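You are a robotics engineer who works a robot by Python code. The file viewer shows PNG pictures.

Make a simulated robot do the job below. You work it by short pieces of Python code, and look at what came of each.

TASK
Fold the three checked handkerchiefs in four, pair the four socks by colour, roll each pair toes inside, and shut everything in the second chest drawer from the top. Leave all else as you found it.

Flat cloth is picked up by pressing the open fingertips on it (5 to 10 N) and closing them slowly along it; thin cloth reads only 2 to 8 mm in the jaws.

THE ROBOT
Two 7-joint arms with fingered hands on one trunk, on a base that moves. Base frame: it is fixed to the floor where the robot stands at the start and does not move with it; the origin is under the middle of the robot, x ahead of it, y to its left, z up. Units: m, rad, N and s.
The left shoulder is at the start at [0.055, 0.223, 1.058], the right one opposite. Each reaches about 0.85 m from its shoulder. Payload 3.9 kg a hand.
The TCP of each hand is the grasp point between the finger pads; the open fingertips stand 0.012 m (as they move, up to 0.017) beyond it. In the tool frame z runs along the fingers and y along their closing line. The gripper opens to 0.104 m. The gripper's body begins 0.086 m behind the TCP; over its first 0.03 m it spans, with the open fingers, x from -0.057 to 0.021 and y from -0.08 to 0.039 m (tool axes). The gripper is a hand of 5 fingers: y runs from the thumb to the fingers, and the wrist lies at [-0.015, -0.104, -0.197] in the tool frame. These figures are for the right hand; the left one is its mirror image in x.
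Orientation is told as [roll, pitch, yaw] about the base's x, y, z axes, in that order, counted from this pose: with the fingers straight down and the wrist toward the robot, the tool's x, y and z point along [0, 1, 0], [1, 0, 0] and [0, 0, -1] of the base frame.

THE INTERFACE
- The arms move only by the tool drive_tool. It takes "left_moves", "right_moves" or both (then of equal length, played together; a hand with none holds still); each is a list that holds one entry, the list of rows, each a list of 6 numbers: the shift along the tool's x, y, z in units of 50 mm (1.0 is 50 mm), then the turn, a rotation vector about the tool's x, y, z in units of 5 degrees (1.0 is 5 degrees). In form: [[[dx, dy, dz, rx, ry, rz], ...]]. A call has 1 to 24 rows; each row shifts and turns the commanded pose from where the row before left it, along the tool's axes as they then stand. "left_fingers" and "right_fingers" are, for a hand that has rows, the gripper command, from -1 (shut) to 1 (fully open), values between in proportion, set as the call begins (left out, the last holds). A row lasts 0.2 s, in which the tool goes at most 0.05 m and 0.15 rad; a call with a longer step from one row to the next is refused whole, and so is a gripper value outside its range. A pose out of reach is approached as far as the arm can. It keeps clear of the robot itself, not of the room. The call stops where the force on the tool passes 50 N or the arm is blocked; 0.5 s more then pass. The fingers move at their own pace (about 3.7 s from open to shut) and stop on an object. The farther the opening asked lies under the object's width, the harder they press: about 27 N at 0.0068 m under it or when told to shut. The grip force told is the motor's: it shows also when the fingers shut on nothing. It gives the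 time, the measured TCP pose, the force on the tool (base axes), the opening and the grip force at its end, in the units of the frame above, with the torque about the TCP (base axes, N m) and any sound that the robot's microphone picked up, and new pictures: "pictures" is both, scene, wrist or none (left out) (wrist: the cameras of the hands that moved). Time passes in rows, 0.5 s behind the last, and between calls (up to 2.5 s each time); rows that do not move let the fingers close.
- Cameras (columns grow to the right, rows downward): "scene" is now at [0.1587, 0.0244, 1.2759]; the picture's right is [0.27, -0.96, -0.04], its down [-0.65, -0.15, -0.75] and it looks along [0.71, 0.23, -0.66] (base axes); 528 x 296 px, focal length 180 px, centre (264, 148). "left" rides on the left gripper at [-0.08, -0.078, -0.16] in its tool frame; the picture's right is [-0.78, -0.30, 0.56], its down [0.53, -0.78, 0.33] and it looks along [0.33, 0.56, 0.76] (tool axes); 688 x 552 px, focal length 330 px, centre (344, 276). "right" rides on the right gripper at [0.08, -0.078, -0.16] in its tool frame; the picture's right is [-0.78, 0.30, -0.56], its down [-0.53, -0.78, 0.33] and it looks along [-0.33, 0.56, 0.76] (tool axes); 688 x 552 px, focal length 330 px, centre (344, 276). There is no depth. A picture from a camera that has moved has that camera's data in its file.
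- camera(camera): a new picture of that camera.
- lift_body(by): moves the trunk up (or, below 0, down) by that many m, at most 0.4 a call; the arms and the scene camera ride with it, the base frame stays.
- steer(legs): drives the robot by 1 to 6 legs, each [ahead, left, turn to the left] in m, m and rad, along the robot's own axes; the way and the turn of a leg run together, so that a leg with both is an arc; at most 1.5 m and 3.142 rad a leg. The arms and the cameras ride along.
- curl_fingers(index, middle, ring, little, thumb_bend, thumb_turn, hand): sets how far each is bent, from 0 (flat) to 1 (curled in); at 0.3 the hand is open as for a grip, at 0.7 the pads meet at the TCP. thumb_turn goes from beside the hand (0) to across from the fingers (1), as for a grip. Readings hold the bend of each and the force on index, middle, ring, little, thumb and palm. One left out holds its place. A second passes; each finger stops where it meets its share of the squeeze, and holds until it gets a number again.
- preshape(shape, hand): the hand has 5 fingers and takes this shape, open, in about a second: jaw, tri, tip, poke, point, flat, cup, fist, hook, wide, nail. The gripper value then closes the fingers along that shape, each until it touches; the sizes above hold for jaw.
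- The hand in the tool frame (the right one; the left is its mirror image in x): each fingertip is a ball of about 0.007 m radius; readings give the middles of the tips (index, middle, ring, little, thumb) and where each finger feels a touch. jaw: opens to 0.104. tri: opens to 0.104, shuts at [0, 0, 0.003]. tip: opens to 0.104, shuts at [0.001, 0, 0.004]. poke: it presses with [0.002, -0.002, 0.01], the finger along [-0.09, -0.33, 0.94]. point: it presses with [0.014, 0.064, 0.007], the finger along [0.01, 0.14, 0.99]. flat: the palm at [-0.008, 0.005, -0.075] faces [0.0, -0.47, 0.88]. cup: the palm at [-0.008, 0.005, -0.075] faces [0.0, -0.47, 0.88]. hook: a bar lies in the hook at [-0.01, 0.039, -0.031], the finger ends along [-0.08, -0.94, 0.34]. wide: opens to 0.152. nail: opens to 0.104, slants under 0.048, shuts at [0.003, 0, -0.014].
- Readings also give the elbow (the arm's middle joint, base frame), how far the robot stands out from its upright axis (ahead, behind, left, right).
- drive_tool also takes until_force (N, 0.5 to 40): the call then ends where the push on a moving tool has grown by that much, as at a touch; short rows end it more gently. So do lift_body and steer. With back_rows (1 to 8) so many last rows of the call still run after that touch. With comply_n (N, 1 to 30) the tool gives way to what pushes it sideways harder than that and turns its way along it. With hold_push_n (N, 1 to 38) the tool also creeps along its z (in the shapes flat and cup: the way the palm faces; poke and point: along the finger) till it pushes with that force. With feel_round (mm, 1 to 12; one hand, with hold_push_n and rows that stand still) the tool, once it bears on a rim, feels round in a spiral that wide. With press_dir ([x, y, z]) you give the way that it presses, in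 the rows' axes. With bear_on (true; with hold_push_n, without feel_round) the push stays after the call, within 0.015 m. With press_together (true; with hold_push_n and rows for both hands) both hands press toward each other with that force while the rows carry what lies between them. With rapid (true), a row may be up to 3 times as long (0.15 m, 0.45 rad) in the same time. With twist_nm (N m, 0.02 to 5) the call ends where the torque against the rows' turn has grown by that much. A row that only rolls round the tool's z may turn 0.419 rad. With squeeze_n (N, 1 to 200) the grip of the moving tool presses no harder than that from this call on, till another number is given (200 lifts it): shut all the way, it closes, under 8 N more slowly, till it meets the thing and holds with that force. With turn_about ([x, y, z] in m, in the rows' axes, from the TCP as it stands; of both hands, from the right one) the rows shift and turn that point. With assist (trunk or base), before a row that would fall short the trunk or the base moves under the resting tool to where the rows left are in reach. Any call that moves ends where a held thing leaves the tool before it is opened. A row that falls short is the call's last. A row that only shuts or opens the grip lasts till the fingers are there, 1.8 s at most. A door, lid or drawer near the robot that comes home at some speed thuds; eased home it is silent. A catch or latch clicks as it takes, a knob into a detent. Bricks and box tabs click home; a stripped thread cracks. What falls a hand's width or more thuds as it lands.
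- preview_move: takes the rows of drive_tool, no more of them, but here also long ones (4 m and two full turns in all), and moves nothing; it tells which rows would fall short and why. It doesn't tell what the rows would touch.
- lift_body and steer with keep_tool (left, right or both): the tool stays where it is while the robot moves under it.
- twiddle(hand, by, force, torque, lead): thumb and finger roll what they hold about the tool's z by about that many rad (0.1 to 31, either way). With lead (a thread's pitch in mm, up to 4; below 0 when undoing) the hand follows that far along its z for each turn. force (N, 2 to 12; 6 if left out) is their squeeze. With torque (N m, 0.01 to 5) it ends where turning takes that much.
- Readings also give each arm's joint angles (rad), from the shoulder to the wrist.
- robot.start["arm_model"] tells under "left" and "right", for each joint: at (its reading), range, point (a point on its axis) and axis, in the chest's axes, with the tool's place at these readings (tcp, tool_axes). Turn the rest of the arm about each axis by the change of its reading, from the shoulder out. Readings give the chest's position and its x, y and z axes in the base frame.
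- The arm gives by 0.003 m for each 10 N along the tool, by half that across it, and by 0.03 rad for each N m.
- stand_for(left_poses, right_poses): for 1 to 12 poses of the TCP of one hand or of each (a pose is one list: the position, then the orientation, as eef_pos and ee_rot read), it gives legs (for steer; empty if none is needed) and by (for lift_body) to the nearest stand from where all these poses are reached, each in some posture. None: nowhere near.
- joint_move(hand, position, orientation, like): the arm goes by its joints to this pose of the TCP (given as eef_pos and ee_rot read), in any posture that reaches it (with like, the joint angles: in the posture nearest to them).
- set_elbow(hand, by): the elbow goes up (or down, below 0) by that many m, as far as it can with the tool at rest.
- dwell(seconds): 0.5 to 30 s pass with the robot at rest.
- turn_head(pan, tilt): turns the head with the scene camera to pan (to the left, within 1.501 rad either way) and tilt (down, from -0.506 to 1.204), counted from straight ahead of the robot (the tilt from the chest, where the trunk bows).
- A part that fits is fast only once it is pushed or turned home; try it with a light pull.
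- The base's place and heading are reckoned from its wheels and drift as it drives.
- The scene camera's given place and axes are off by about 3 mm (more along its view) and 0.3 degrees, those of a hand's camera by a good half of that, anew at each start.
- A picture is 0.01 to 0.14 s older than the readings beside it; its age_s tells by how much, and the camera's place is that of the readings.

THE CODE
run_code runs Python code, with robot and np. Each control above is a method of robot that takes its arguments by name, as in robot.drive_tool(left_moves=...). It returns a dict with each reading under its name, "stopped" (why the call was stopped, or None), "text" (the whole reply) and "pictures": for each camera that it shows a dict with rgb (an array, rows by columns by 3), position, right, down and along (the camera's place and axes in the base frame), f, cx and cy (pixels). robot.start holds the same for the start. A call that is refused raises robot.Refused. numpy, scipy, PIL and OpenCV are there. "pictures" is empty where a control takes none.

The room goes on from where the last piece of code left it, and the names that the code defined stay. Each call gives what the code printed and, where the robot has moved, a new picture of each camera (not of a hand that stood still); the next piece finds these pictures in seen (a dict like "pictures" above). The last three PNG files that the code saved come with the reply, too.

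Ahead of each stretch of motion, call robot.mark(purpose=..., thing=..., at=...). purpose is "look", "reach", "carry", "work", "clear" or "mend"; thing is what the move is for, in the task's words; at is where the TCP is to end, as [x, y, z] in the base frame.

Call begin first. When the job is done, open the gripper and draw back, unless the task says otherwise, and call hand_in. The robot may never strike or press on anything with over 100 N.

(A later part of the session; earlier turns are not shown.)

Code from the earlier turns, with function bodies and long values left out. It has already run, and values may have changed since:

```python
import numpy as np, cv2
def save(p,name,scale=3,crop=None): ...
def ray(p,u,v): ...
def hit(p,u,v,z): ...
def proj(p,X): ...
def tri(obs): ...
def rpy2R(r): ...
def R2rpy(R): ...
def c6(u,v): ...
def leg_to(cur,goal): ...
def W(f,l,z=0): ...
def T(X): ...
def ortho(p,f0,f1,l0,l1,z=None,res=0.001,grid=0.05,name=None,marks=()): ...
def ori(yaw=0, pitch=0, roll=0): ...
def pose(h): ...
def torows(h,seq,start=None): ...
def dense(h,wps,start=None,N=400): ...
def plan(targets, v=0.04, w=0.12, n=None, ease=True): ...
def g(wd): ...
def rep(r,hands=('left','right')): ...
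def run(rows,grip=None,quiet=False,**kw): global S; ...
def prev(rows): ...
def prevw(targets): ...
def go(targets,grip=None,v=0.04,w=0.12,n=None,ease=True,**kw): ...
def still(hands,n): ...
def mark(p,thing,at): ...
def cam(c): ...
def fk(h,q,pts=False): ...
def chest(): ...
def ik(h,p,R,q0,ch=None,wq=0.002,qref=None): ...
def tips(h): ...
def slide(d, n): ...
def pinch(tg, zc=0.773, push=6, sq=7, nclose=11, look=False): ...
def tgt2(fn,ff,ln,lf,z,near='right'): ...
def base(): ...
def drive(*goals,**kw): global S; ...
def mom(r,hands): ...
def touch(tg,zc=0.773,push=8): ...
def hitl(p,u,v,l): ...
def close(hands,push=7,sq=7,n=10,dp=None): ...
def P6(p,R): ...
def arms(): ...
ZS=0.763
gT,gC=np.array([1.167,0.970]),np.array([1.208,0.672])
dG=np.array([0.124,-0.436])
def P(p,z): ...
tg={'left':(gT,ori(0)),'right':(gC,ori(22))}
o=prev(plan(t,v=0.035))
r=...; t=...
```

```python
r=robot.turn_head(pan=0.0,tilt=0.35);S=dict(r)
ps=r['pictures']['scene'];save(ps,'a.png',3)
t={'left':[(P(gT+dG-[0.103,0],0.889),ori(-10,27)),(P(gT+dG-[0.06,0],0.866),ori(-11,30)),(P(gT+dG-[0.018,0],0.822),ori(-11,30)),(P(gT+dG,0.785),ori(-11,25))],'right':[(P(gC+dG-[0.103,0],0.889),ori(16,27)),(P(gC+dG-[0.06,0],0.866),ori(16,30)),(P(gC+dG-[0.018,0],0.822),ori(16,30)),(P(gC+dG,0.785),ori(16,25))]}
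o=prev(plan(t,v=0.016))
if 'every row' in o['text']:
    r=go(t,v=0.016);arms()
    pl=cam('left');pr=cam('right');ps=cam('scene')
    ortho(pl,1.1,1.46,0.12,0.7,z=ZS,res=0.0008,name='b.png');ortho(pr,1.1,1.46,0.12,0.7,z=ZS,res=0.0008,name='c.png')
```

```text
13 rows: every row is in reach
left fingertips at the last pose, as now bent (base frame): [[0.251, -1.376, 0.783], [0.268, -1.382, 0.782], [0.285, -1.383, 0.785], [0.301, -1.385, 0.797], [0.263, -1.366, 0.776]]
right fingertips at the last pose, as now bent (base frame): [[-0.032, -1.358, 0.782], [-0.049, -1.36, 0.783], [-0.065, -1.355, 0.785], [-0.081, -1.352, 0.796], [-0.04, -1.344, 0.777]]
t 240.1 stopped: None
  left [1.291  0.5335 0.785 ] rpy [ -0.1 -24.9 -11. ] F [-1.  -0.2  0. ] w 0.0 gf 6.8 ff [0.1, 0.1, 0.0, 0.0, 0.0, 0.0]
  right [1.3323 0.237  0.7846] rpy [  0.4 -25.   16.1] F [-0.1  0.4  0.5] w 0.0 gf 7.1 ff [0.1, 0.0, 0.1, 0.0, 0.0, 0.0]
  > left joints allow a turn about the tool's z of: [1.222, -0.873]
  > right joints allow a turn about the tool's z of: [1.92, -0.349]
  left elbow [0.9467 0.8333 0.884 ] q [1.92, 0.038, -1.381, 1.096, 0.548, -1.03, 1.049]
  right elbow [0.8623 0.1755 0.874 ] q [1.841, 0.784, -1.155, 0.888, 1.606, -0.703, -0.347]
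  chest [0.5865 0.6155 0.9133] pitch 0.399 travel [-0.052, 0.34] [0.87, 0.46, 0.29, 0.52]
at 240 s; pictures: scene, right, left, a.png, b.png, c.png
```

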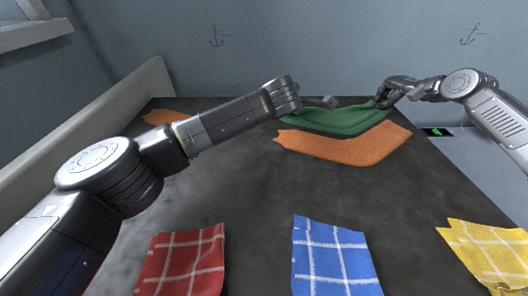

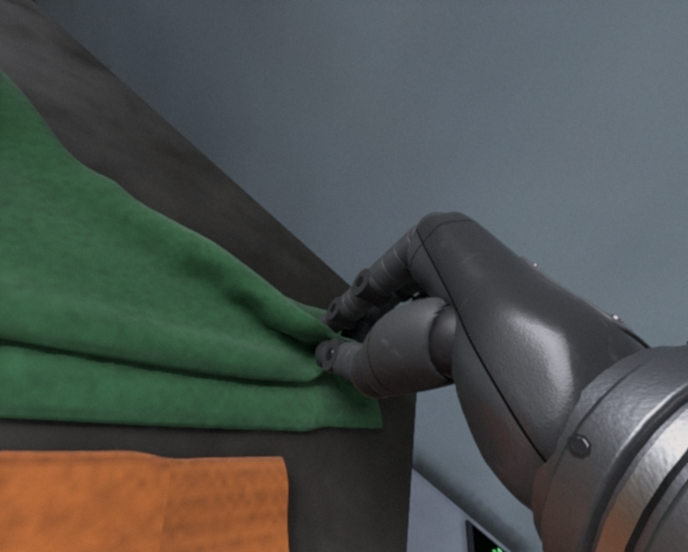

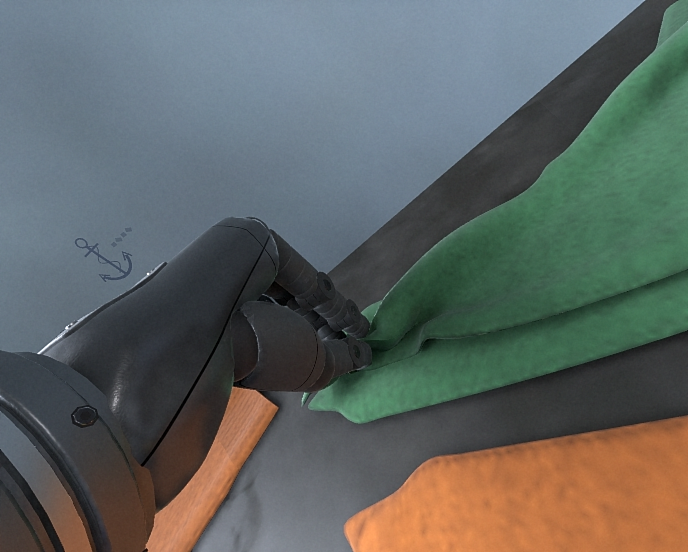

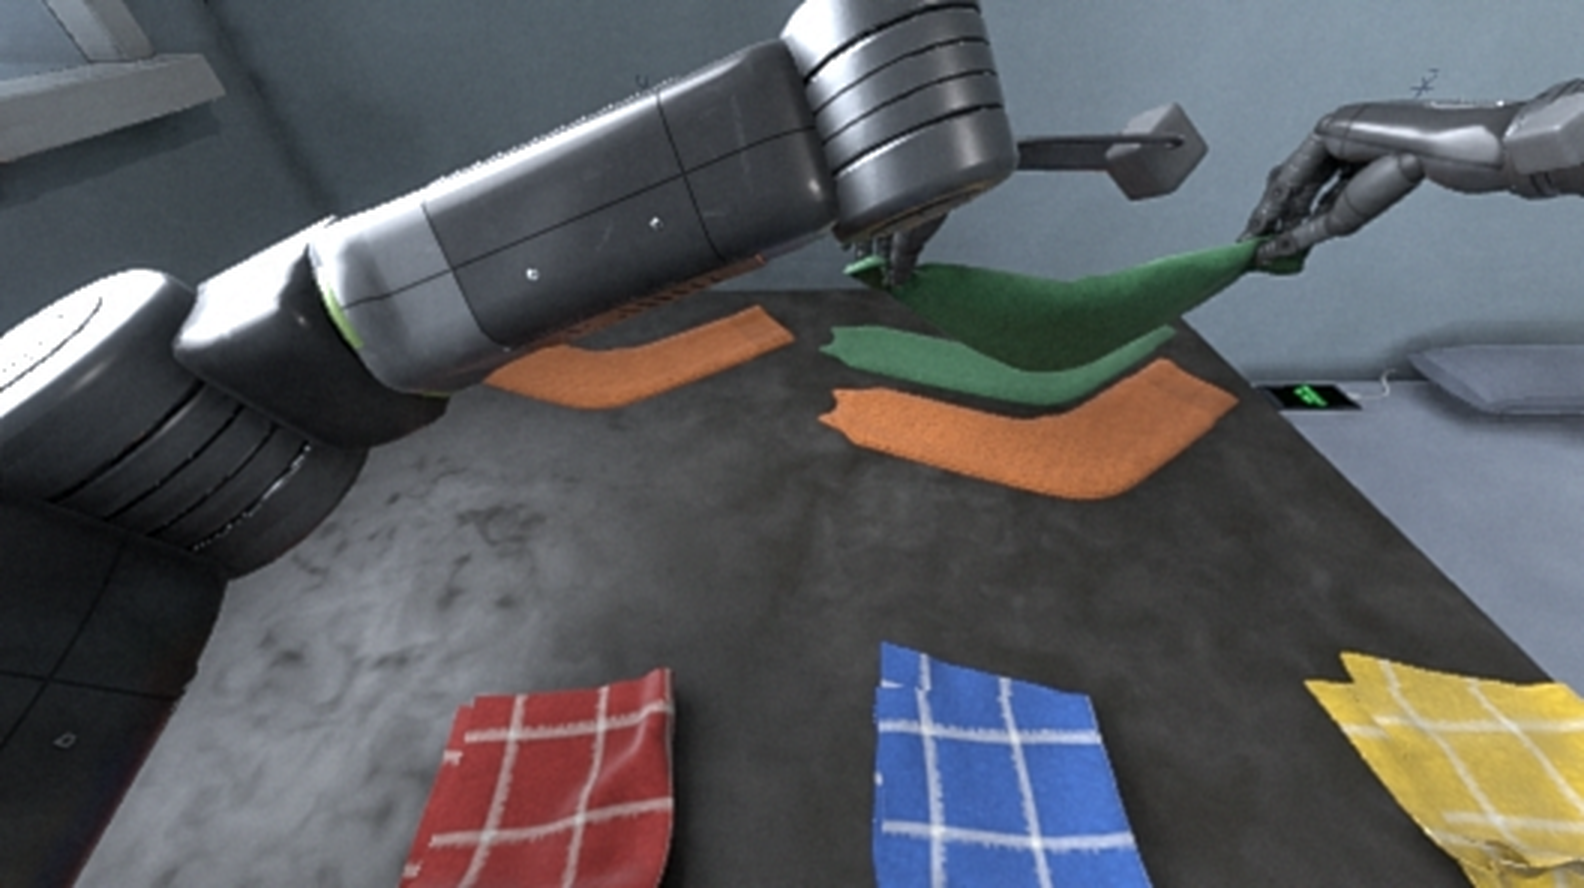

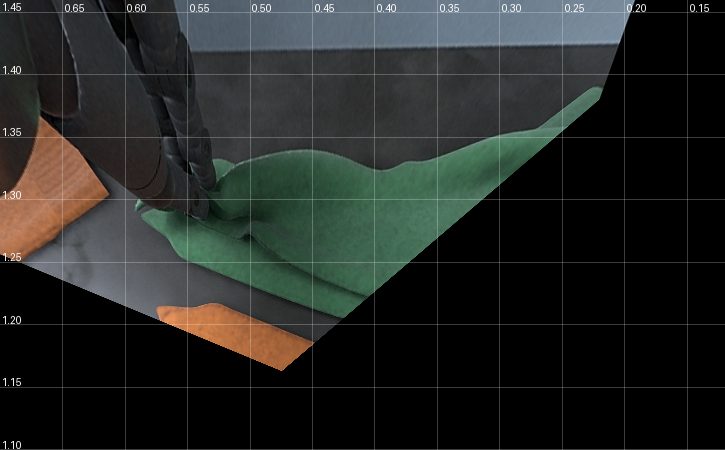

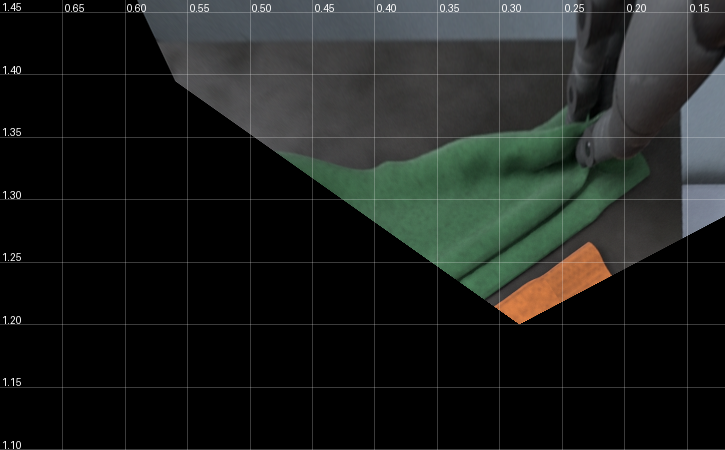

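```python
r=go({'left':[(P(gT+dG-[0.009,0],0.782),ori(-11,15))],'right':[(P(gC+dG-[0.009,0],0.782),ori(17,17))]},n=3)
mark("clear","green socks",P(gC+dG-[0.03,0],0.85))
r=run(still(['left','right'],4),grip={'left':0.04,'right':0.04})
r=go({'left':[(P(gT+dG-[0.012,0],0.82),ori(-11,15)),(P(gT+dG-[0.04,-0.03],0.865),ori(-8,15))],'right':[(P(gC+dG-[0.012,0],0.82),ori(17,17)),(P(gC+dG-[0.05,-0.03],0.865),ori(17,15))]},v=0.02);arms()
pl=cam('left');pr=cam('right');ps=cam('scene')
ortho(pl,1.1,1.46,0.12,0.7,z=ZS,res=0.0008,name='b.png');ortho(pr,1.1,1.46,0.12,0.7,z=ZS,res=0.0008,name='c.png');save(ps,'a.png',5,(230,60,450,190))
```

```text
t 241.2 stopped: None
  left [1.2818 0.5334 0.7814] rpy [ -0.2 -14.8 -11. ] F [ 0.  -0.5  0.1] w 0.0 gf 7.2 ff [0.0, 0.0, 0.0, 0.0, 0.0, 0.0]
  right [1.3229 0.2366 0.7825] rpy [ -0.3 -17.2  17.2] F [0.5 0.1 0.5] w 0.0 gf 6.8 ff [0.1, 0.1, 0.0, 0.0, 0.0, 0.0]
  > left joints allow a turn about the tool's z of: [1.047, -0.698]
  > right joints allow a turn about the tool's z of: [1.745, -0.349]
t 243.0 stopped: None
  left [1.2822 0.5335 0.782 ] rpy [ -0.1 -14.9 -11.1] F [-0.3 -0.6  0.2] w 0.0394 gf 0.0 ff [0.0, 0.0, 0.0, 0.0, 0.0, 0.0]
  right [1.3229 0.2363 0.7827] rpy [ -0.3 -17.2  17.1] F [0.5 0.1 0.5] w 0.0394 gf 0.1 ff [0.1, 0.0, 0.1, 0.0, 0.1, 0.0]
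  > left_mean force: [-0.13, 0.38, 0.11]
  > right_mean force: [0.01, -0.39, 0.43]
  > left joints allow a turn about the tool's z of: [1.047, -0.698]
  > right joints allow a turn about the tool's z of: [1.745, -0.349]
t 245.0 stopped: None
  left [1.2506 0.5636 0.8649] rpy [  0.2 -15.3  -8.2] F [-0.2 -0.1  0.1] w 0.0394 gf 0.1 ff [0.0, 0.1, 0.1, 0.0, 0.0, 0.0]
  right [1.2813 0.2658 0.8646] rpy [ -0.  -15.   16.9] F [ 0.4 -0.2  0.3] w 0.0394 gf 0.1 ff [0.1, 0.0, 0.1, 0.1, 0.0, 0.1]
  > left joints allow a turn about the tool's z of: [1.222, -0.873]
  > right joints allow a turn about the tool's z of: [1.92, -0.524]
  left elbow [0.9423 0.8497 0.95  ] q [2.121, 0.089, -1.354, 1.152, 0.874, -1.278, 0.953]
  right elbow [0.8555 0.169  0.923 ] q [2.051, 0.815, -1.215, 1.052, 1.477, -1.042, -0.089]
  chest [0.5862 0.6156 0.9135] pitch 0.399 travel [-0.052, 0.34] [0.84, 0.46, 0.3, 0.52]
at 245 s; pictures: scene, right, left, b.png, c.png, a.png
```

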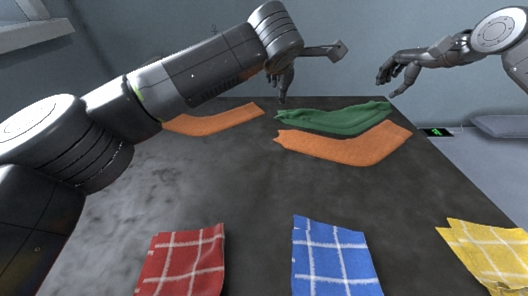

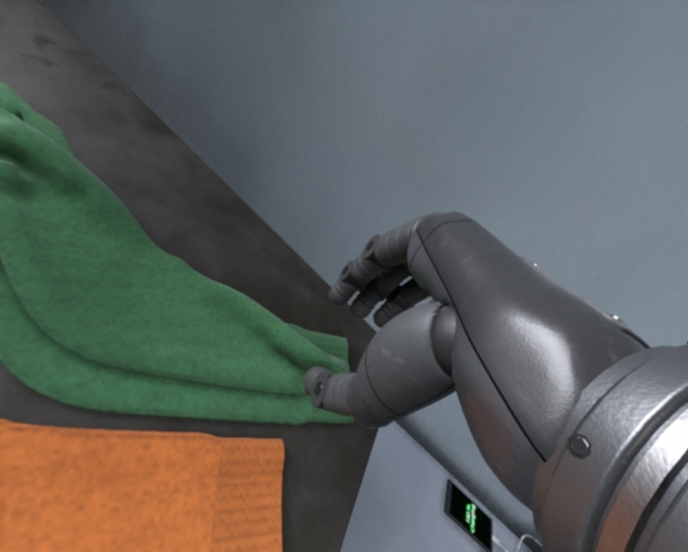

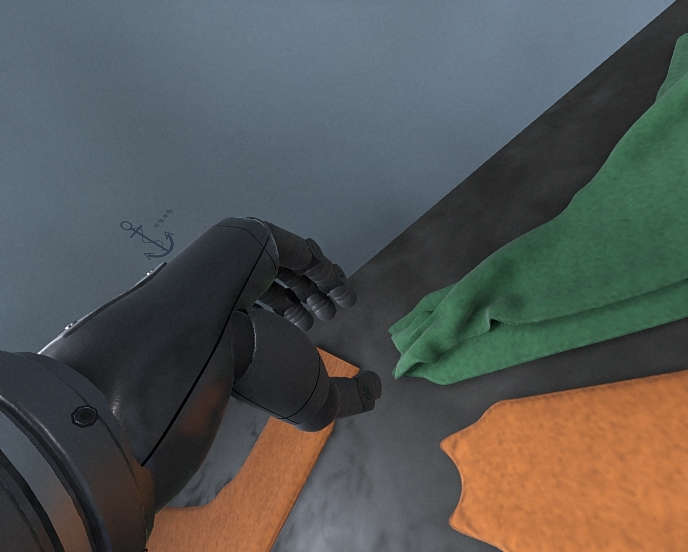

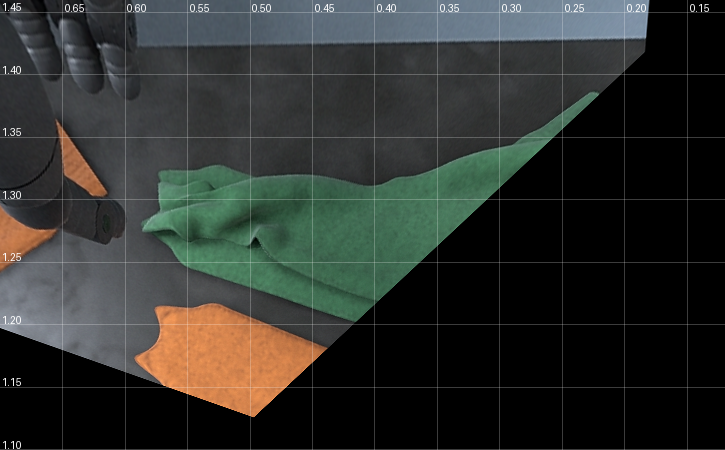

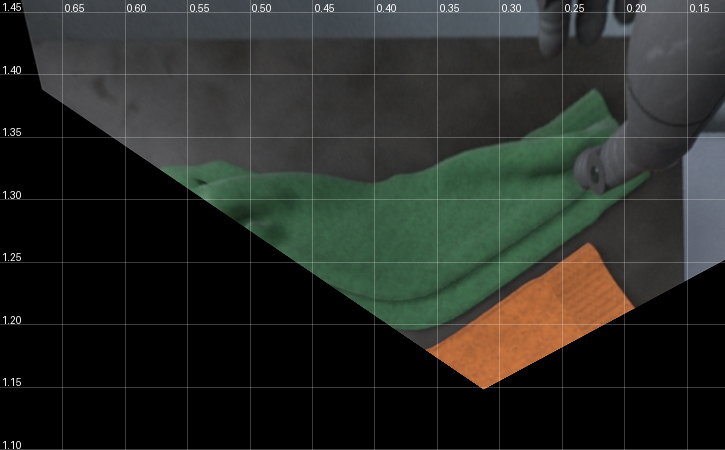

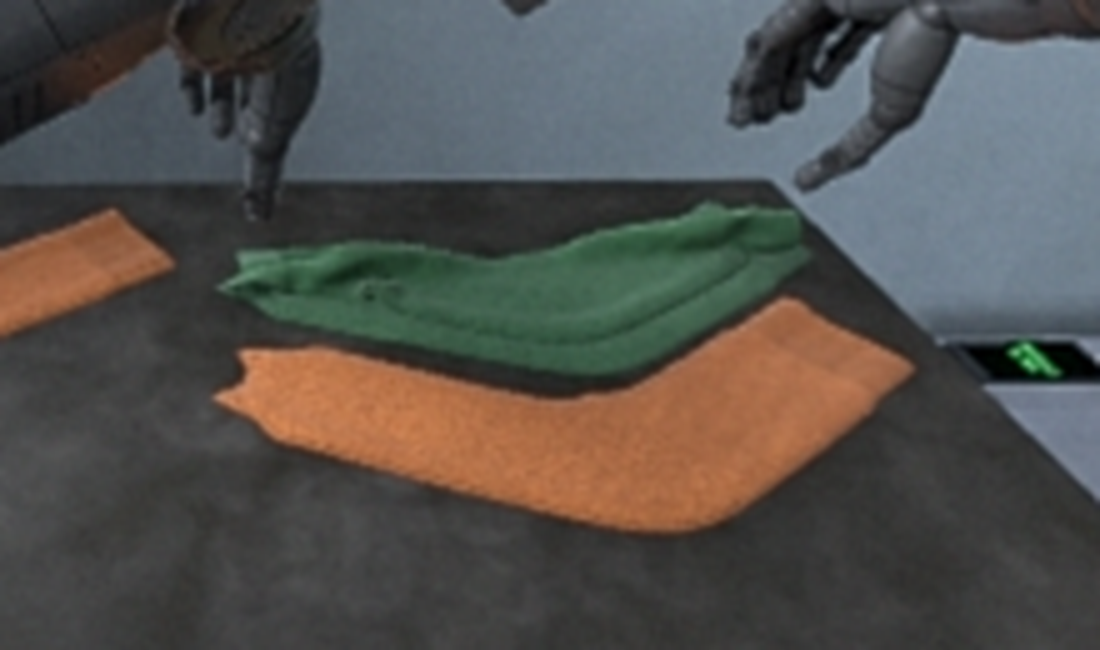

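```python
oT,oC=np.array([1.288,0.968]),np.array([1.321,0.672]);dO=np.array([-0.112,-0.432])
mark("reach","orange socks",P(oC,0.775))
drive((0.505,0.66,5));arms()
t={'left':[(P(oT-[0.02,0.03],0.89),ori(0,5))],'right':[(P(oC-[0.025,0.03],0.89),ori(16,5))]}
o=prevw({'left':t['left']+[(P(oT,0.773),ori(0)),(P(oT+dO-[0.1,0],0.92),ori(-14,12)),(P(oT+dO,0.776),ori(-14))],'right':t['right']+[(P(oC,0.773),ori(16)),(P(oC+dO-[0.1,0],0.92),ori(16,12)),(P(oC+dO,0.776),ori(16))]})
if 'every row' in o['text']:
    r=go(t,grip={'left':0.046,'right':0.046},v=0.035);arms()
```

```text
base [0.5096 0.6599 5.2139] None [0.84, 0.46, 0.3, 0.52]
  left elbow [0.9309 0.9291 0.951 ] q [2.121, 0.089, -1.354, 1.154, 0.874, -1.281, 0.955]
  right elbow [0.9054 0.2437 0.924 ] q [2.049, 0.813, -1.213, 1.049, 1.478, -1.042, -0.091]
  chest [0.597  0.6641 0.9136] pitch 0.398 travel [-0.052, 0.339] [0.84, 0.46, 0.3, 0.52]
4 rows: every row is in reach
left fingertips at the last pose, as now bent (base frame): [[0.269, -1.283, 0.772], [0.285, -1.29, 0.773], [0.299, -1.297, 0.776], [0.312, -1.306, 0.788], [0.299, -1.235, 0.773]]
right fingertips at the last pose, as now bent (base frame): [[-0.002, -1.259, 0.772], [-0.019, -1.26, 0.772], [-0.035, -1.262, 0.776], [-0.051, -1.266, 0.788], [-0.012, -1.205, 0.773]]
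t 249.7 stopped: None
  left [1.2685 0.938  0.8896] rpy [-0.1 -5.1 -0.2] F [-0.2 -0.   0.1] w 0.0445 gf 0.1 ff [0.0, 0.0, 0.0, 0.0, 0.0, 0.0]
  right [1.2963 0.6416 0.8894] rpy [ 0.  -5.1 16.1] F [0.3 0.3 0.2] w 0.0444 gf 0.1 ff [0.1, 0.0, 0.0, 0.0, 0.0, 0.0]
  > left joints allow a turn about the tool's z of: [0.873, -1.222]
  > right joints allow a turn about the tool's z of: [1.047, -0.698]
  left elbow [0.8871 1.0569 0.952 ] q [2.133, 0.499, -1.21, 1.049, 1.159, -1.342, 0.421]
  right elbow [0.9651 0.4041 0.977 ] q [2.21, 0.278, -1.365, 0.955, 1.248, -1.267, 0.506]
  chest [0.5975 0.6663 0.9134] pitch 0.399 travel [-0.052, 0.339] [0.85, 0.46, 0.44, 0.37]
at 250 s; pictures: scene, right, left
```

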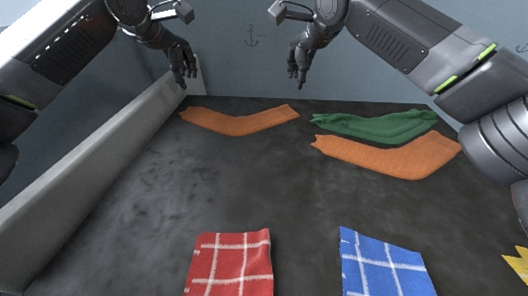

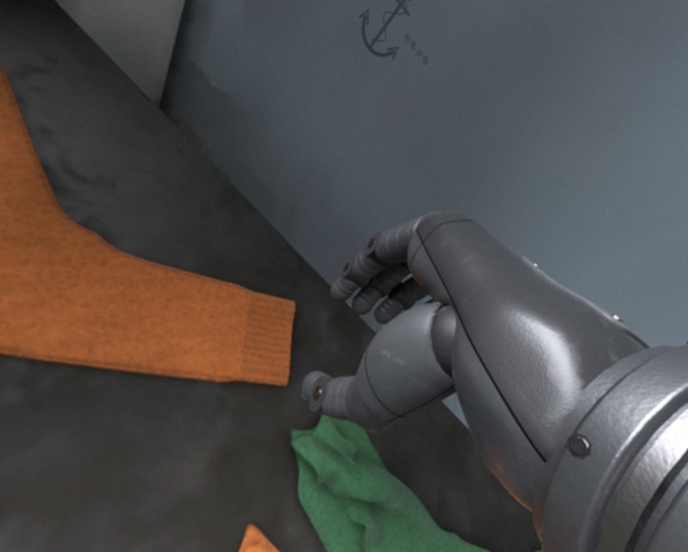

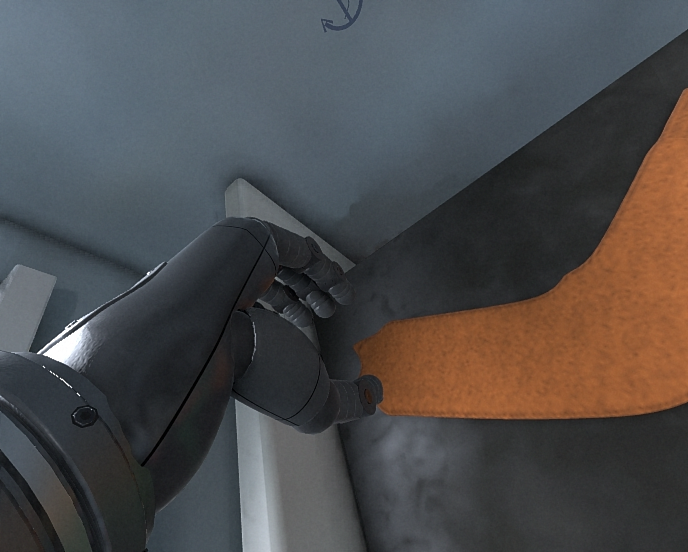

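```python
r=robot.set_elbow(hand='left',by=0.11);S=dict(r);arms()
t={'left':[(P(oT-[0.008,0.008],0.835),ori(0,1))],'right':[(P(oC-[0.008,0.008],0.835),ori(16,1))]}
if T(S['left_elbow'])[2]>1.03:
    r=go(t,v=0.025,quiet=True);arms()
    if T(S['left_elbow'])[2]>0.99:
        r=go({'left':[(P(oT,0.788),ori(0))],'right':[(P(oC,0.788),ori(16))]},v=0.02);arms()
pl=cam('left');pr=cam('right')
ortho(pl,1.14,1.44,0.56,1.08,z=ZS,res=0.0006,name='a.png',marks=tips('left')[[0,1,4]]);ortho(pr,1.14,1.44,0.56,1.08,z=ZS,res=0.0006,name='b.png',marks=tips('right')[[0,1,4]])
```

```text
left elbow [0.8508 1.0401 1.064 ] q [2.59, 0.447, -2.199, 1.051, 1.911, -0.895, 0.44]
  right elbow [0.9651 0.4041 0.977 ] q [2.21, 0.276, -1.368, 0.949, 1.25, -1.265, 0.504]
  chest [0.5968 0.6663 0.9139] pitch 0.398 travel [-0.052, 0.339] [0.85, 0.46, 0.43, 0.37]
  left elbow [0.8719 1.0415 1.025 ] q [2.431, 0.45, -2.107, 0.934, 1.871, -0.939, 0.356]
  right elbow [0.9715 0.4473 0.957 ] q [2.136, 0.143, -1.377, 0.74, 1.25, -1.225, 0.428]
  chest [0.5966 0.6664 0.9148] pitch 0.397 travel [-0.052, 0.339] [0.87, 0.46, 0.43, 0.32]
t 254.2 stopped: None
  left [1.2881 0.9679 0.7877] rpy [ 0.  -0.1  0.1] F [0.3 0.1 0.2] w 0.0445 gf 0.1 ff [0.0, 0.1, 0.0, 0.0, 0.0, 0.1]
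  right [1.3211 0.6715 0.7878] rpy [ 0.   0.  15.9] F [ 0.3 -0.   0.1] w 0.0444 gf 0.1 ff [0.1, 0.1, 0.0, 0.0, 0.0, 0.2]
  > left joints allow a turn about the tool's z of: [0.524, -1.047]
  > right joints allow a turn about the tool's z of: [0.698, -0.524]
  left elbow [0.8817 1.0435 0.999 ] q [2.34, 0.454, -2.094, 0.913, 1.836, -0.883, 0.349]
  right elbow [0.9753 0.4583 0.932 ] q [2.061, 0.115, -1.379, 0.698, 1.216, -1.166, 0.424]
  chest [0.5967 0.6666 0.9148] pitch 0.397 travel [-0.052, 0.339] [0.88, 0.46, 0.43, 0.31]
at 254 s; pictures: scene, right, left, a.png, b.png
```

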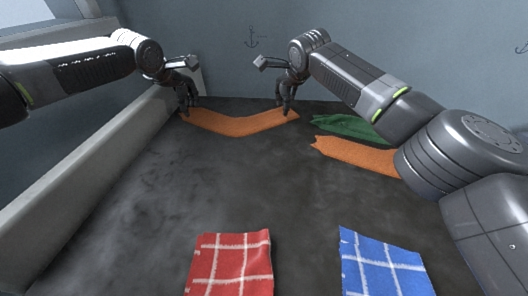

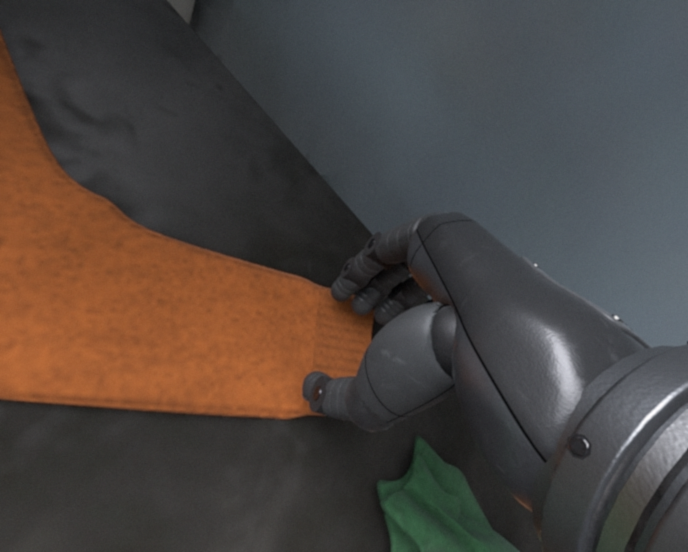

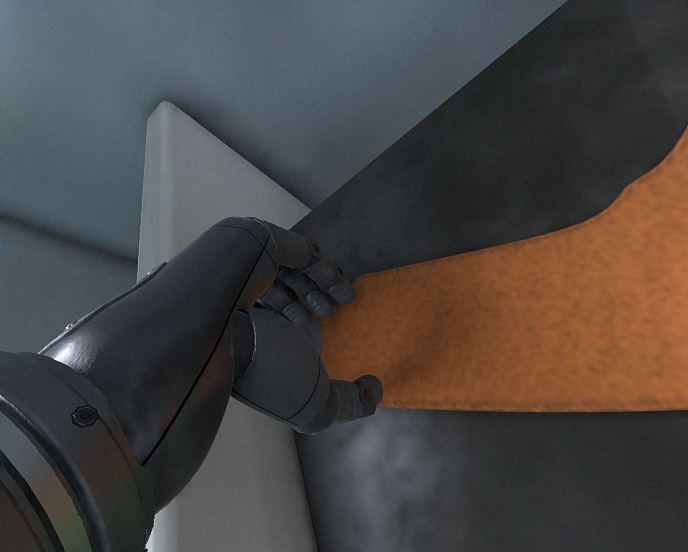

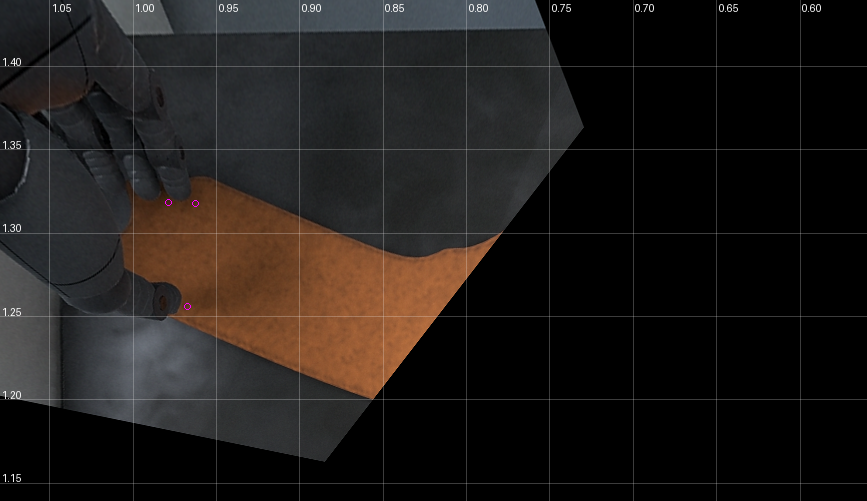

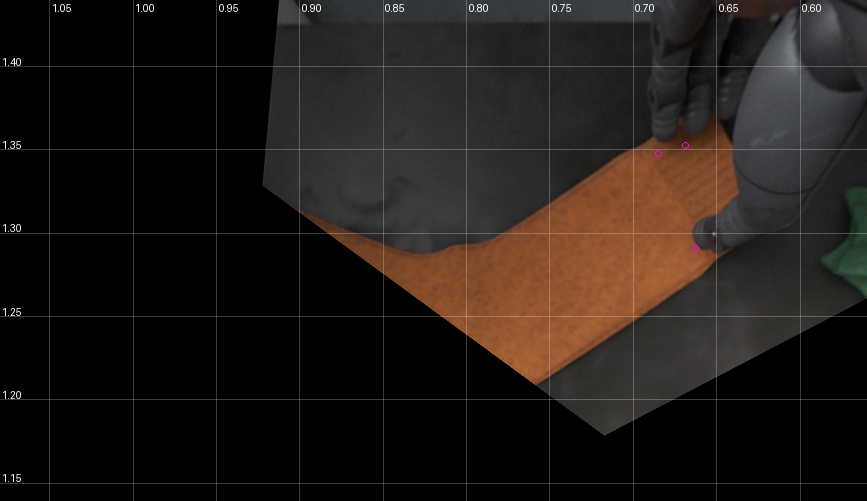

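```python
oT=np.array([1.290,0.968])
tg={'left':(oT,ori(0)),'right':(oC,ori(16))}
r=touch(tg,zc=0.7735,push=6)
r=close(['left','right'],push=6)
mark("carry","orange socks",P(oC+dO,0.776))
if min(r['left_gripper_force'],r['right_gripper_force'])>5:
    r=go({'left':[(P(oT-[0.008,0.002],0.82),ori(0))],'right':[(P(oC-[0.008,0.0],0.82),ori(16))]},v=0.014);arms()
```

```text
t 255.5 stopped: None
  left [1.2903 0.9682 0.7723] rpy [-0.1 -0.5  0.2] F [-0.1  0.7  8.9] w 0.0456 gf 0.1 ff [0.0, 0.0, 0.0, 0.0, 0.1, 0.0]
  right [1.321  0.6718 0.7729] rpy [ 0.  -0.2 15.9] F [ 1.   0.2 10.2] w 0.0461 gf 0.2 ff [0.0, 0.1, 0.0, 0.0, 0.1, 0.0]
  > left_mean force: [0.68, -0.37, 7.03]
  > right_mean force: [-0.07, -1.22, 8.67]
  > left joints allow a turn about the tool's z of: [0.524, -1.047]
  > right joints allow a turn about the tool's z of: [0.698, -0.524]
  left Fz 8.9 M tool [-0.06  0.   -0.01] tip z [0.7684 0.7684 0.7725 0.7852 0.7691]
  right Fz 10.2 M tool [ 0.14 -0.07 -0.  ] tip z [0.7692 0.7691 0.7734 0.7859 0.7691]
t 259.9 stopped: None
  left [1.2906 0.9679 0.7731] rpy [-0.1 -0.3  0.1] F [-0.3 -0.2  5.8] w 0.0 gf 7.2 ff [0.0, 0.0, 0.1, 0.0, 0.1, 0.0]
  right [1.3207 0.6726 0.7738] rpy [ 0.1 -0.1 15.9] F [0.2 0.5 5.6] w 0.0 gf 6.9 ff [0.1, 0.0, 0.0, 0.0, 0.0, 0.0]
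  > left_mean force: [-0.11, -0.54, 6.08]
  > right_mean force: [0.48, 0.11, 6.08]
  > left joints allow a turn about the tool's z of: [0.698, -1.047]
  > right joints allow a turn about the tool's z of: [0.698, -0.524]
left [[-0.0074, 0.005, 0.0047], [0.0104, 0.0033, 0.0041], [-0.0009, -0.0102, 0.0037]]
right [[0.0058, 0.0019, 0.0036], [-0.0109, 0.0047, 0.0036], [-0.0013, -0.0134, 0.0049]]
t 261.4 stopped: None
  left [1.2816 0.9663 0.8168] rpy [0.4 0.3 0.1] F [ 0.5  0.1 -0.1] w 0.0 gf 7.2 ff [0.0, 0.0, 0.1, 0.0, 0.0, 0.0]
  right [1.3138 0.6716 0.8172] rpy [-0.   0.1 16.1] F [0.1 0.1 0.1] w 0.0 gf 6.7 ff [0.0, 0.0, 0.1, 0.1, 0.0, 0.0]
  > left joints allow a turn about the tool's z of: [0.524, -1.047]
  > right joints allow a turn about the tool's z of: [0.698, -0.524]
  left elbow [0.8774 1.0446 1.01  ] q [2.377, 0.459, -2.049, 0.915, 1.817, -0.958, 0.346]
  right elbow [0.9738 0.4559 0.945 ] q [2.098, 0.12, -1.342, 0.719, 1.21, -1.225, 0.421]
  chest [0.5969 0.6665 0.9146] pitch 0.397 travel [-0.052, 0.339] [0.85, 0.46, 0.43, 0.32]
at 261 s; pictures: scene, right, left
```

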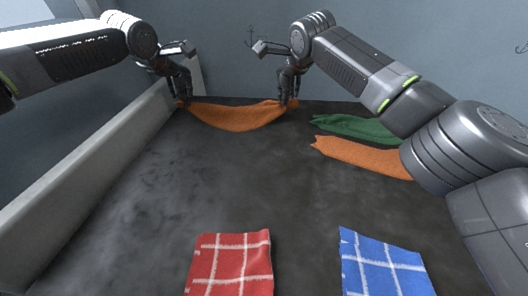

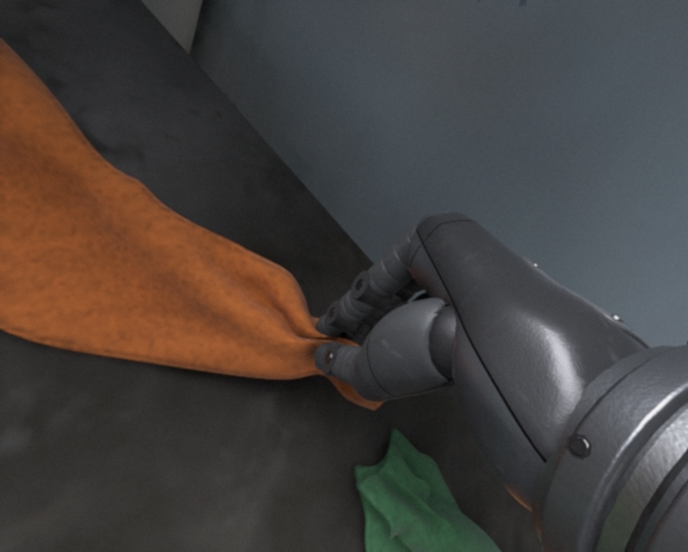

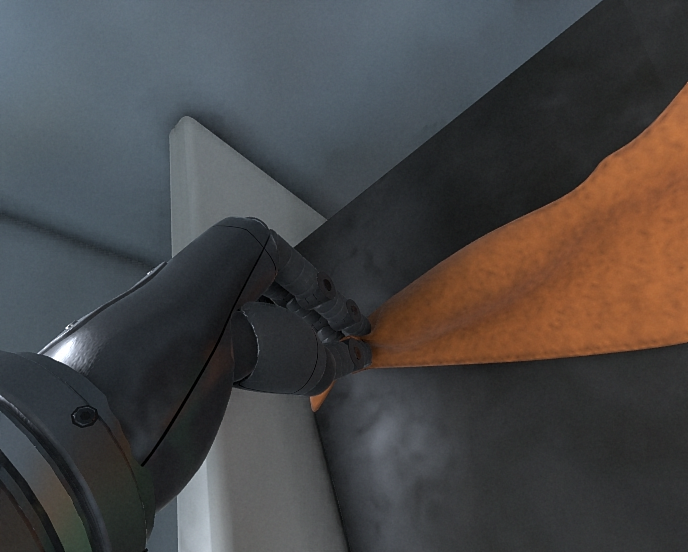

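```python
t={'left':[(P(oT-[0.05,0.015],0.89),ori(-1,4)),(P(oT-[0.13,0.13],0.925),ori(-5,10)),(P(oT+dO-[0.125,0],0.915),ori(-12,12))],'right':[(P(oC-[0.05,0.015],0.89),ori(16,4)),(P(oC-[0.13,0.13],0.925),ori(16,10)),(P(oC+dO-[0.125,0],0.915),ori(16,12))]}
o=prev(plan(t,v=0.03))
if 'every row' in o['text']:
    r=go(t,v=0.03);arms()
    pl=cam('left');pr=cam('right');ps=cam('scene')
    ortho(ps,1.0,1.46,0.12,0.7,z=ZS,res=0.0008,name='a.png');ortho(pl,1.0,1.46,0.12,0.7,z=ZS,res=0.0008,name='b.png');ortho(pr,1.0,1.46,0.12,0.7,z=ZS,res=0.0008,name='c.png')
```

```text
20 rows: every row is in reach
left fingertips at the last pose, as now bent (base frame): [[0.304, -1.141, 0.911], [0.321, -1.147, 0.912], [0.337, -1.15, 0.915], [0.351, -1.156, 0.928], [0.315, -1.131, 0.91]]
right fingertips at the last pose, as now bent (base frame): [[0.021, -1.112, 0.912], [0.004, -1.116, 0.912], [-0.013, -1.111, 0.915], [-0.027, -1.112, 0.929], [0.013, -1.098, 0.909]]
t 267.2 stopped: None
  left [1.0518 0.5373 0.9153] rpy [  0.  -11.9 -12.3] F [-0.5 -0.6 -0.1] w 0.0 gf 6.9 ff [0.0, 0.0, 0.0, 0.0, 0.1, 0.0]
  right [1.0839 0.2396 0.9155] rpy [ -0.1 -11.9  16.2] F [0.2 0.2 0.2] w 0.0 gf 6.8 ff [0.1, 0.0, 0.0, 0.1, 0.0, 0.1]
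  > left joints allow a turn about the tool's z of: [2.094, -0.698]
  > right joints allow a turn about the tool's z of: [1.396, -1.396]
  left elbow [0.8716 0.8851 1.097 ] q [2.625, -0.028, -1.618, 1.588, 1.375, -1.302, 1.424]
  right elbow [0.7095 0.1245 0.913 ] q [2.094, 1.522, -1.063, 1.735, 1.646, -1.333, 0.047]
  chest [0.5952 0.6633 0.9144] pitch 0.396 travel [-0.052, 0.339] [0.58, 0.46, 0.28, 0.61]
at 267 s; pictures: scene, right, left, a.png, b.png, c.png
```

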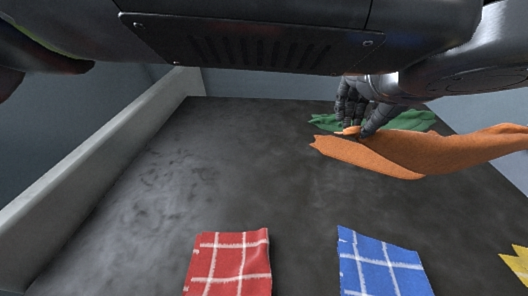

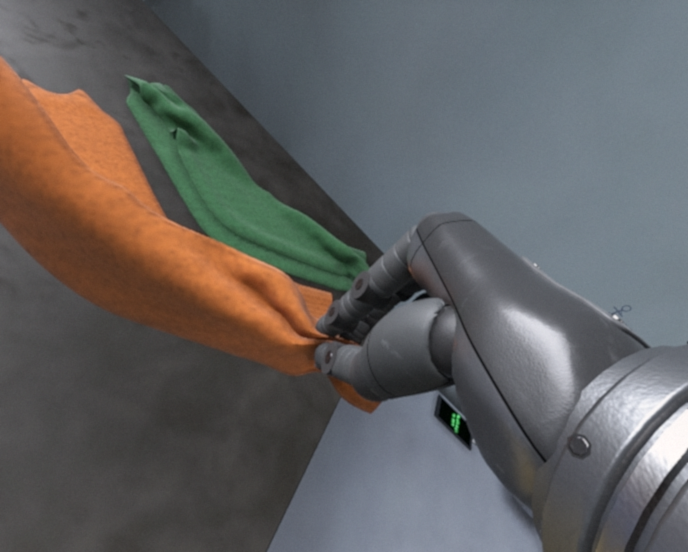

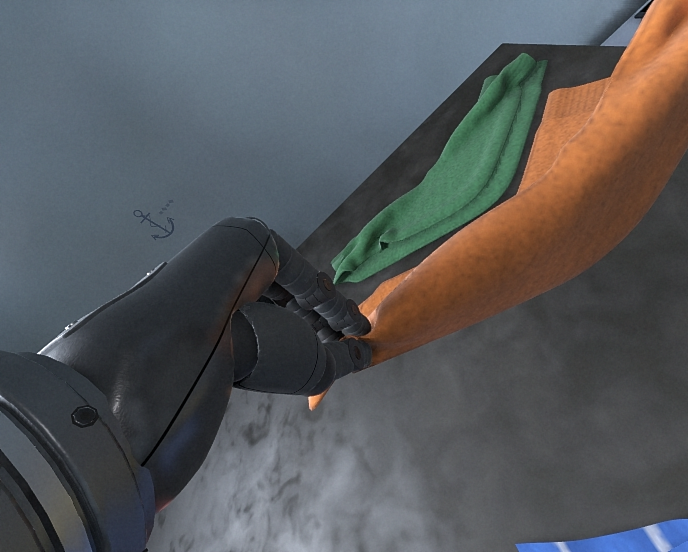

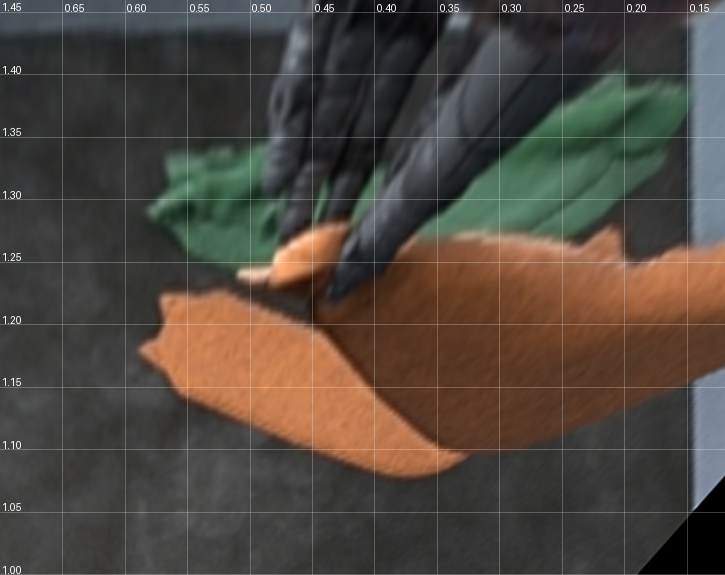

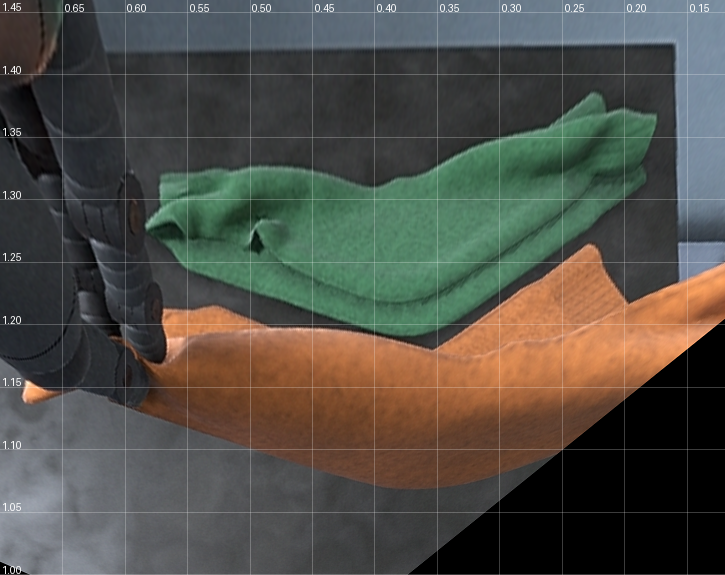

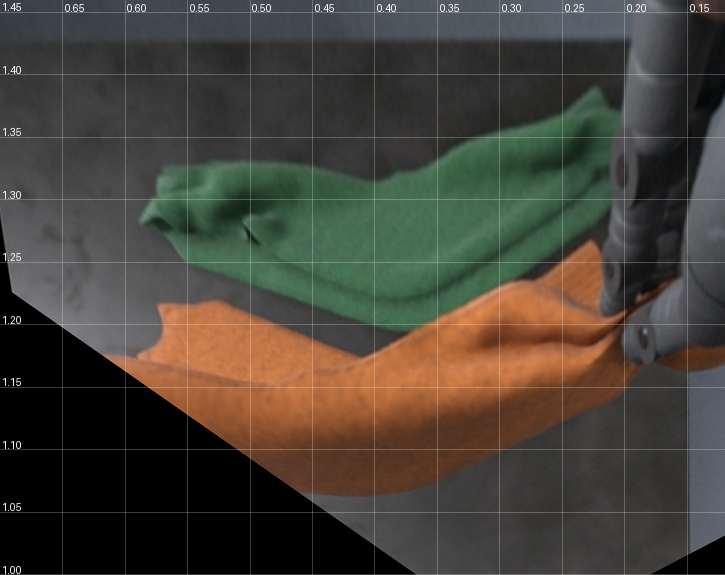

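```python
t={'left':[(P(oT+dO-[0.106,0],0.873),ori(-11,10)),(P(oT+dO-[0.062,0],0.85),ori(-10,7)),(P(oT+dO-[0.02,0],0.81),ori(-8,3)),(P(oT+dO,0.778),ori(-7))],'right':[(P(oC+dO-[0.106,0],0.873),ori(16,10)),(P(oC+dO-[0.062,0],0.85),ori(16,7)),(P(oC+dO-[0.02,0],0.81),ori(16,3)),(P(oC+dO,0.778),ori(16))]}
o=prev(plan(t,v=0.016))
if 'every row' in o['text']:
    r=go(t,v=0.016);arms()
    mark("clear","orange socks",P(oC+dO,0.86))
    r=run(still(['left','right'],6),grip={'left':0.046,'right':0.046},hold_push_n=1.5)
    r=go({'left':[(P(oT+dO,0.82),ori(-7)),(P(oT+dO-[0.03,-0.06],0.87),ori(-7,5))],'right':[(P(oC+dO,0.82),ori(16)),(P(oC+dO-[0.05,-0.02],0.87),ori(20,5))]},v=0.02);arms()
    pl=cam('left');pr=cam('right');ps=cam('scene')
    ortho(pl,1.0,1.46,0.12,0.7,z=ZS,res=0.0008,name='b.png');ortho(pr,1.0,1.46,0.12,0.7,z=ZS,res=0.0008,name='c.png');ortho(ps,1.0,1.46,0.12,0.7,z=ZS,res=0.0008,name='a.png')
```

```text
14 rows: every row is in reach
left fingertips at the last pose, as now bent (base frame): [[0.278, -1.264, 0.773], [0.295, -1.269, 0.774], [0.311, -1.271, 0.778], [0.325, -1.278, 0.79], [0.288, -1.254, 0.774]]
right fingertips at the last pose, as now bent (base frame): [[-0.004, -1.234, 0.774], [-0.021, -1.237, 0.774], [-0.038, -1.234, 0.778], [-0.052, -1.238, 0.791], [-0.012, -1.221, 0.774]]
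t 270.6 stopped: None
  left [1.1783 0.536  0.7781] rpy [-0.2 -0.1 -6.9] F [0.5 0.1 1.1] w 0.0 gf 6.9 ff [0.0, 0.1, 0.1, 0.0, 0.0, 0.1]
  right [1.2091 0.2401 0.7782] rpy [-0.2  0.  15.9] F [-0.   0.2  1.4] w 0.0 gf 7.6 ff [0.1, 0.0, 0.1, 0.0, 0.0, 0.0]
  > left joints allow a turn about the tool's z of: [1.222, -0.175]
  > right joints allow a turn about the tool's z of: [2.443, -0.873]
  left elbow [0.9257 0.831  0.963 ] q [2.182, -0.209, -1.614, 1.009, 1.223, -1.267, 1.089]
  right elbow [0.8185 0.1654 0.901 ] q [1.937, 1.176, -1.25, 1.29, 1.527, -1.194, -0.096]
  chest [0.596  0.6632 0.9143] pitch 0.396 travel [-0.052, 0.339] [0.71, 0.46, 0.29, 0.59]
t 273.2 stopped: None
  left [1.1786 0.5359 0.776 ] rpy [-0.1 -0.1 -6.9] F [0.4 0.1 0.9] w 0.0466 gf 0.1 ff [0.0, 0.1, 0.0, 0.1, 0.1, 0.1]
  right [1.2094 0.2399 0.7756] rpy [-0.2 -0.1 15.9] F [0.3 0.1 0.5] w 0.0449 gf 0.1 ff [0.1, 0.0, 0.1, 0.1, 0.1, 0.1]
  > left_mean force: [0.09, -0.45, 0.67]
  > right_mean force: [0.07, -0.26, 0.4]
  > left joints allow a turn about the tool's z of: [1.222, -0.175]
  > right joints allow a turn about the tool's z of: [2.443, -0.873]
t 275.3 stopped: None
  left [1.1476 0.5954 0.8699] rpy [ 0.2 -4.8 -6.9] F [0.3 0.1 0.2] w 0.0466 gf 0.1 ff [0.1, 0.0, 0.1, 0.0, 0.0, 0.0]
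  right [1.1592 0.2598 0.8701] rpy [ 0.  -4.8 19.9] F [ 0.4 -0.1  0.2] w 0.0449 gf 0.1 ff [0.0, 0.0, 0.0, 0.0, 0.0, 0.0]
  > left joints allow a turn about the tool's z of: [1.745, -0.698]
  > right joints allow a turn about the tool's z of: [2.793, -1.222]
  left elbow [0.9154 0.9054 1.016 ] q [2.337, 0.023, -1.531, 1.34, 1.246, -1.386, 1.159]
  right elbow [0.787  0.1497 0.915 ] q [2.044, 1.278, -1.129, 1.484, 1.58, -1.346, -0.051]
  chest [0.5962 0.6635 0.9138] pitch 0.397 travel [-0.052, 0.339] [0.7, 0.46, 0.28, 0.6]
at 275 s; pictures: scene, right, left, b.png, c.png, a.png
```

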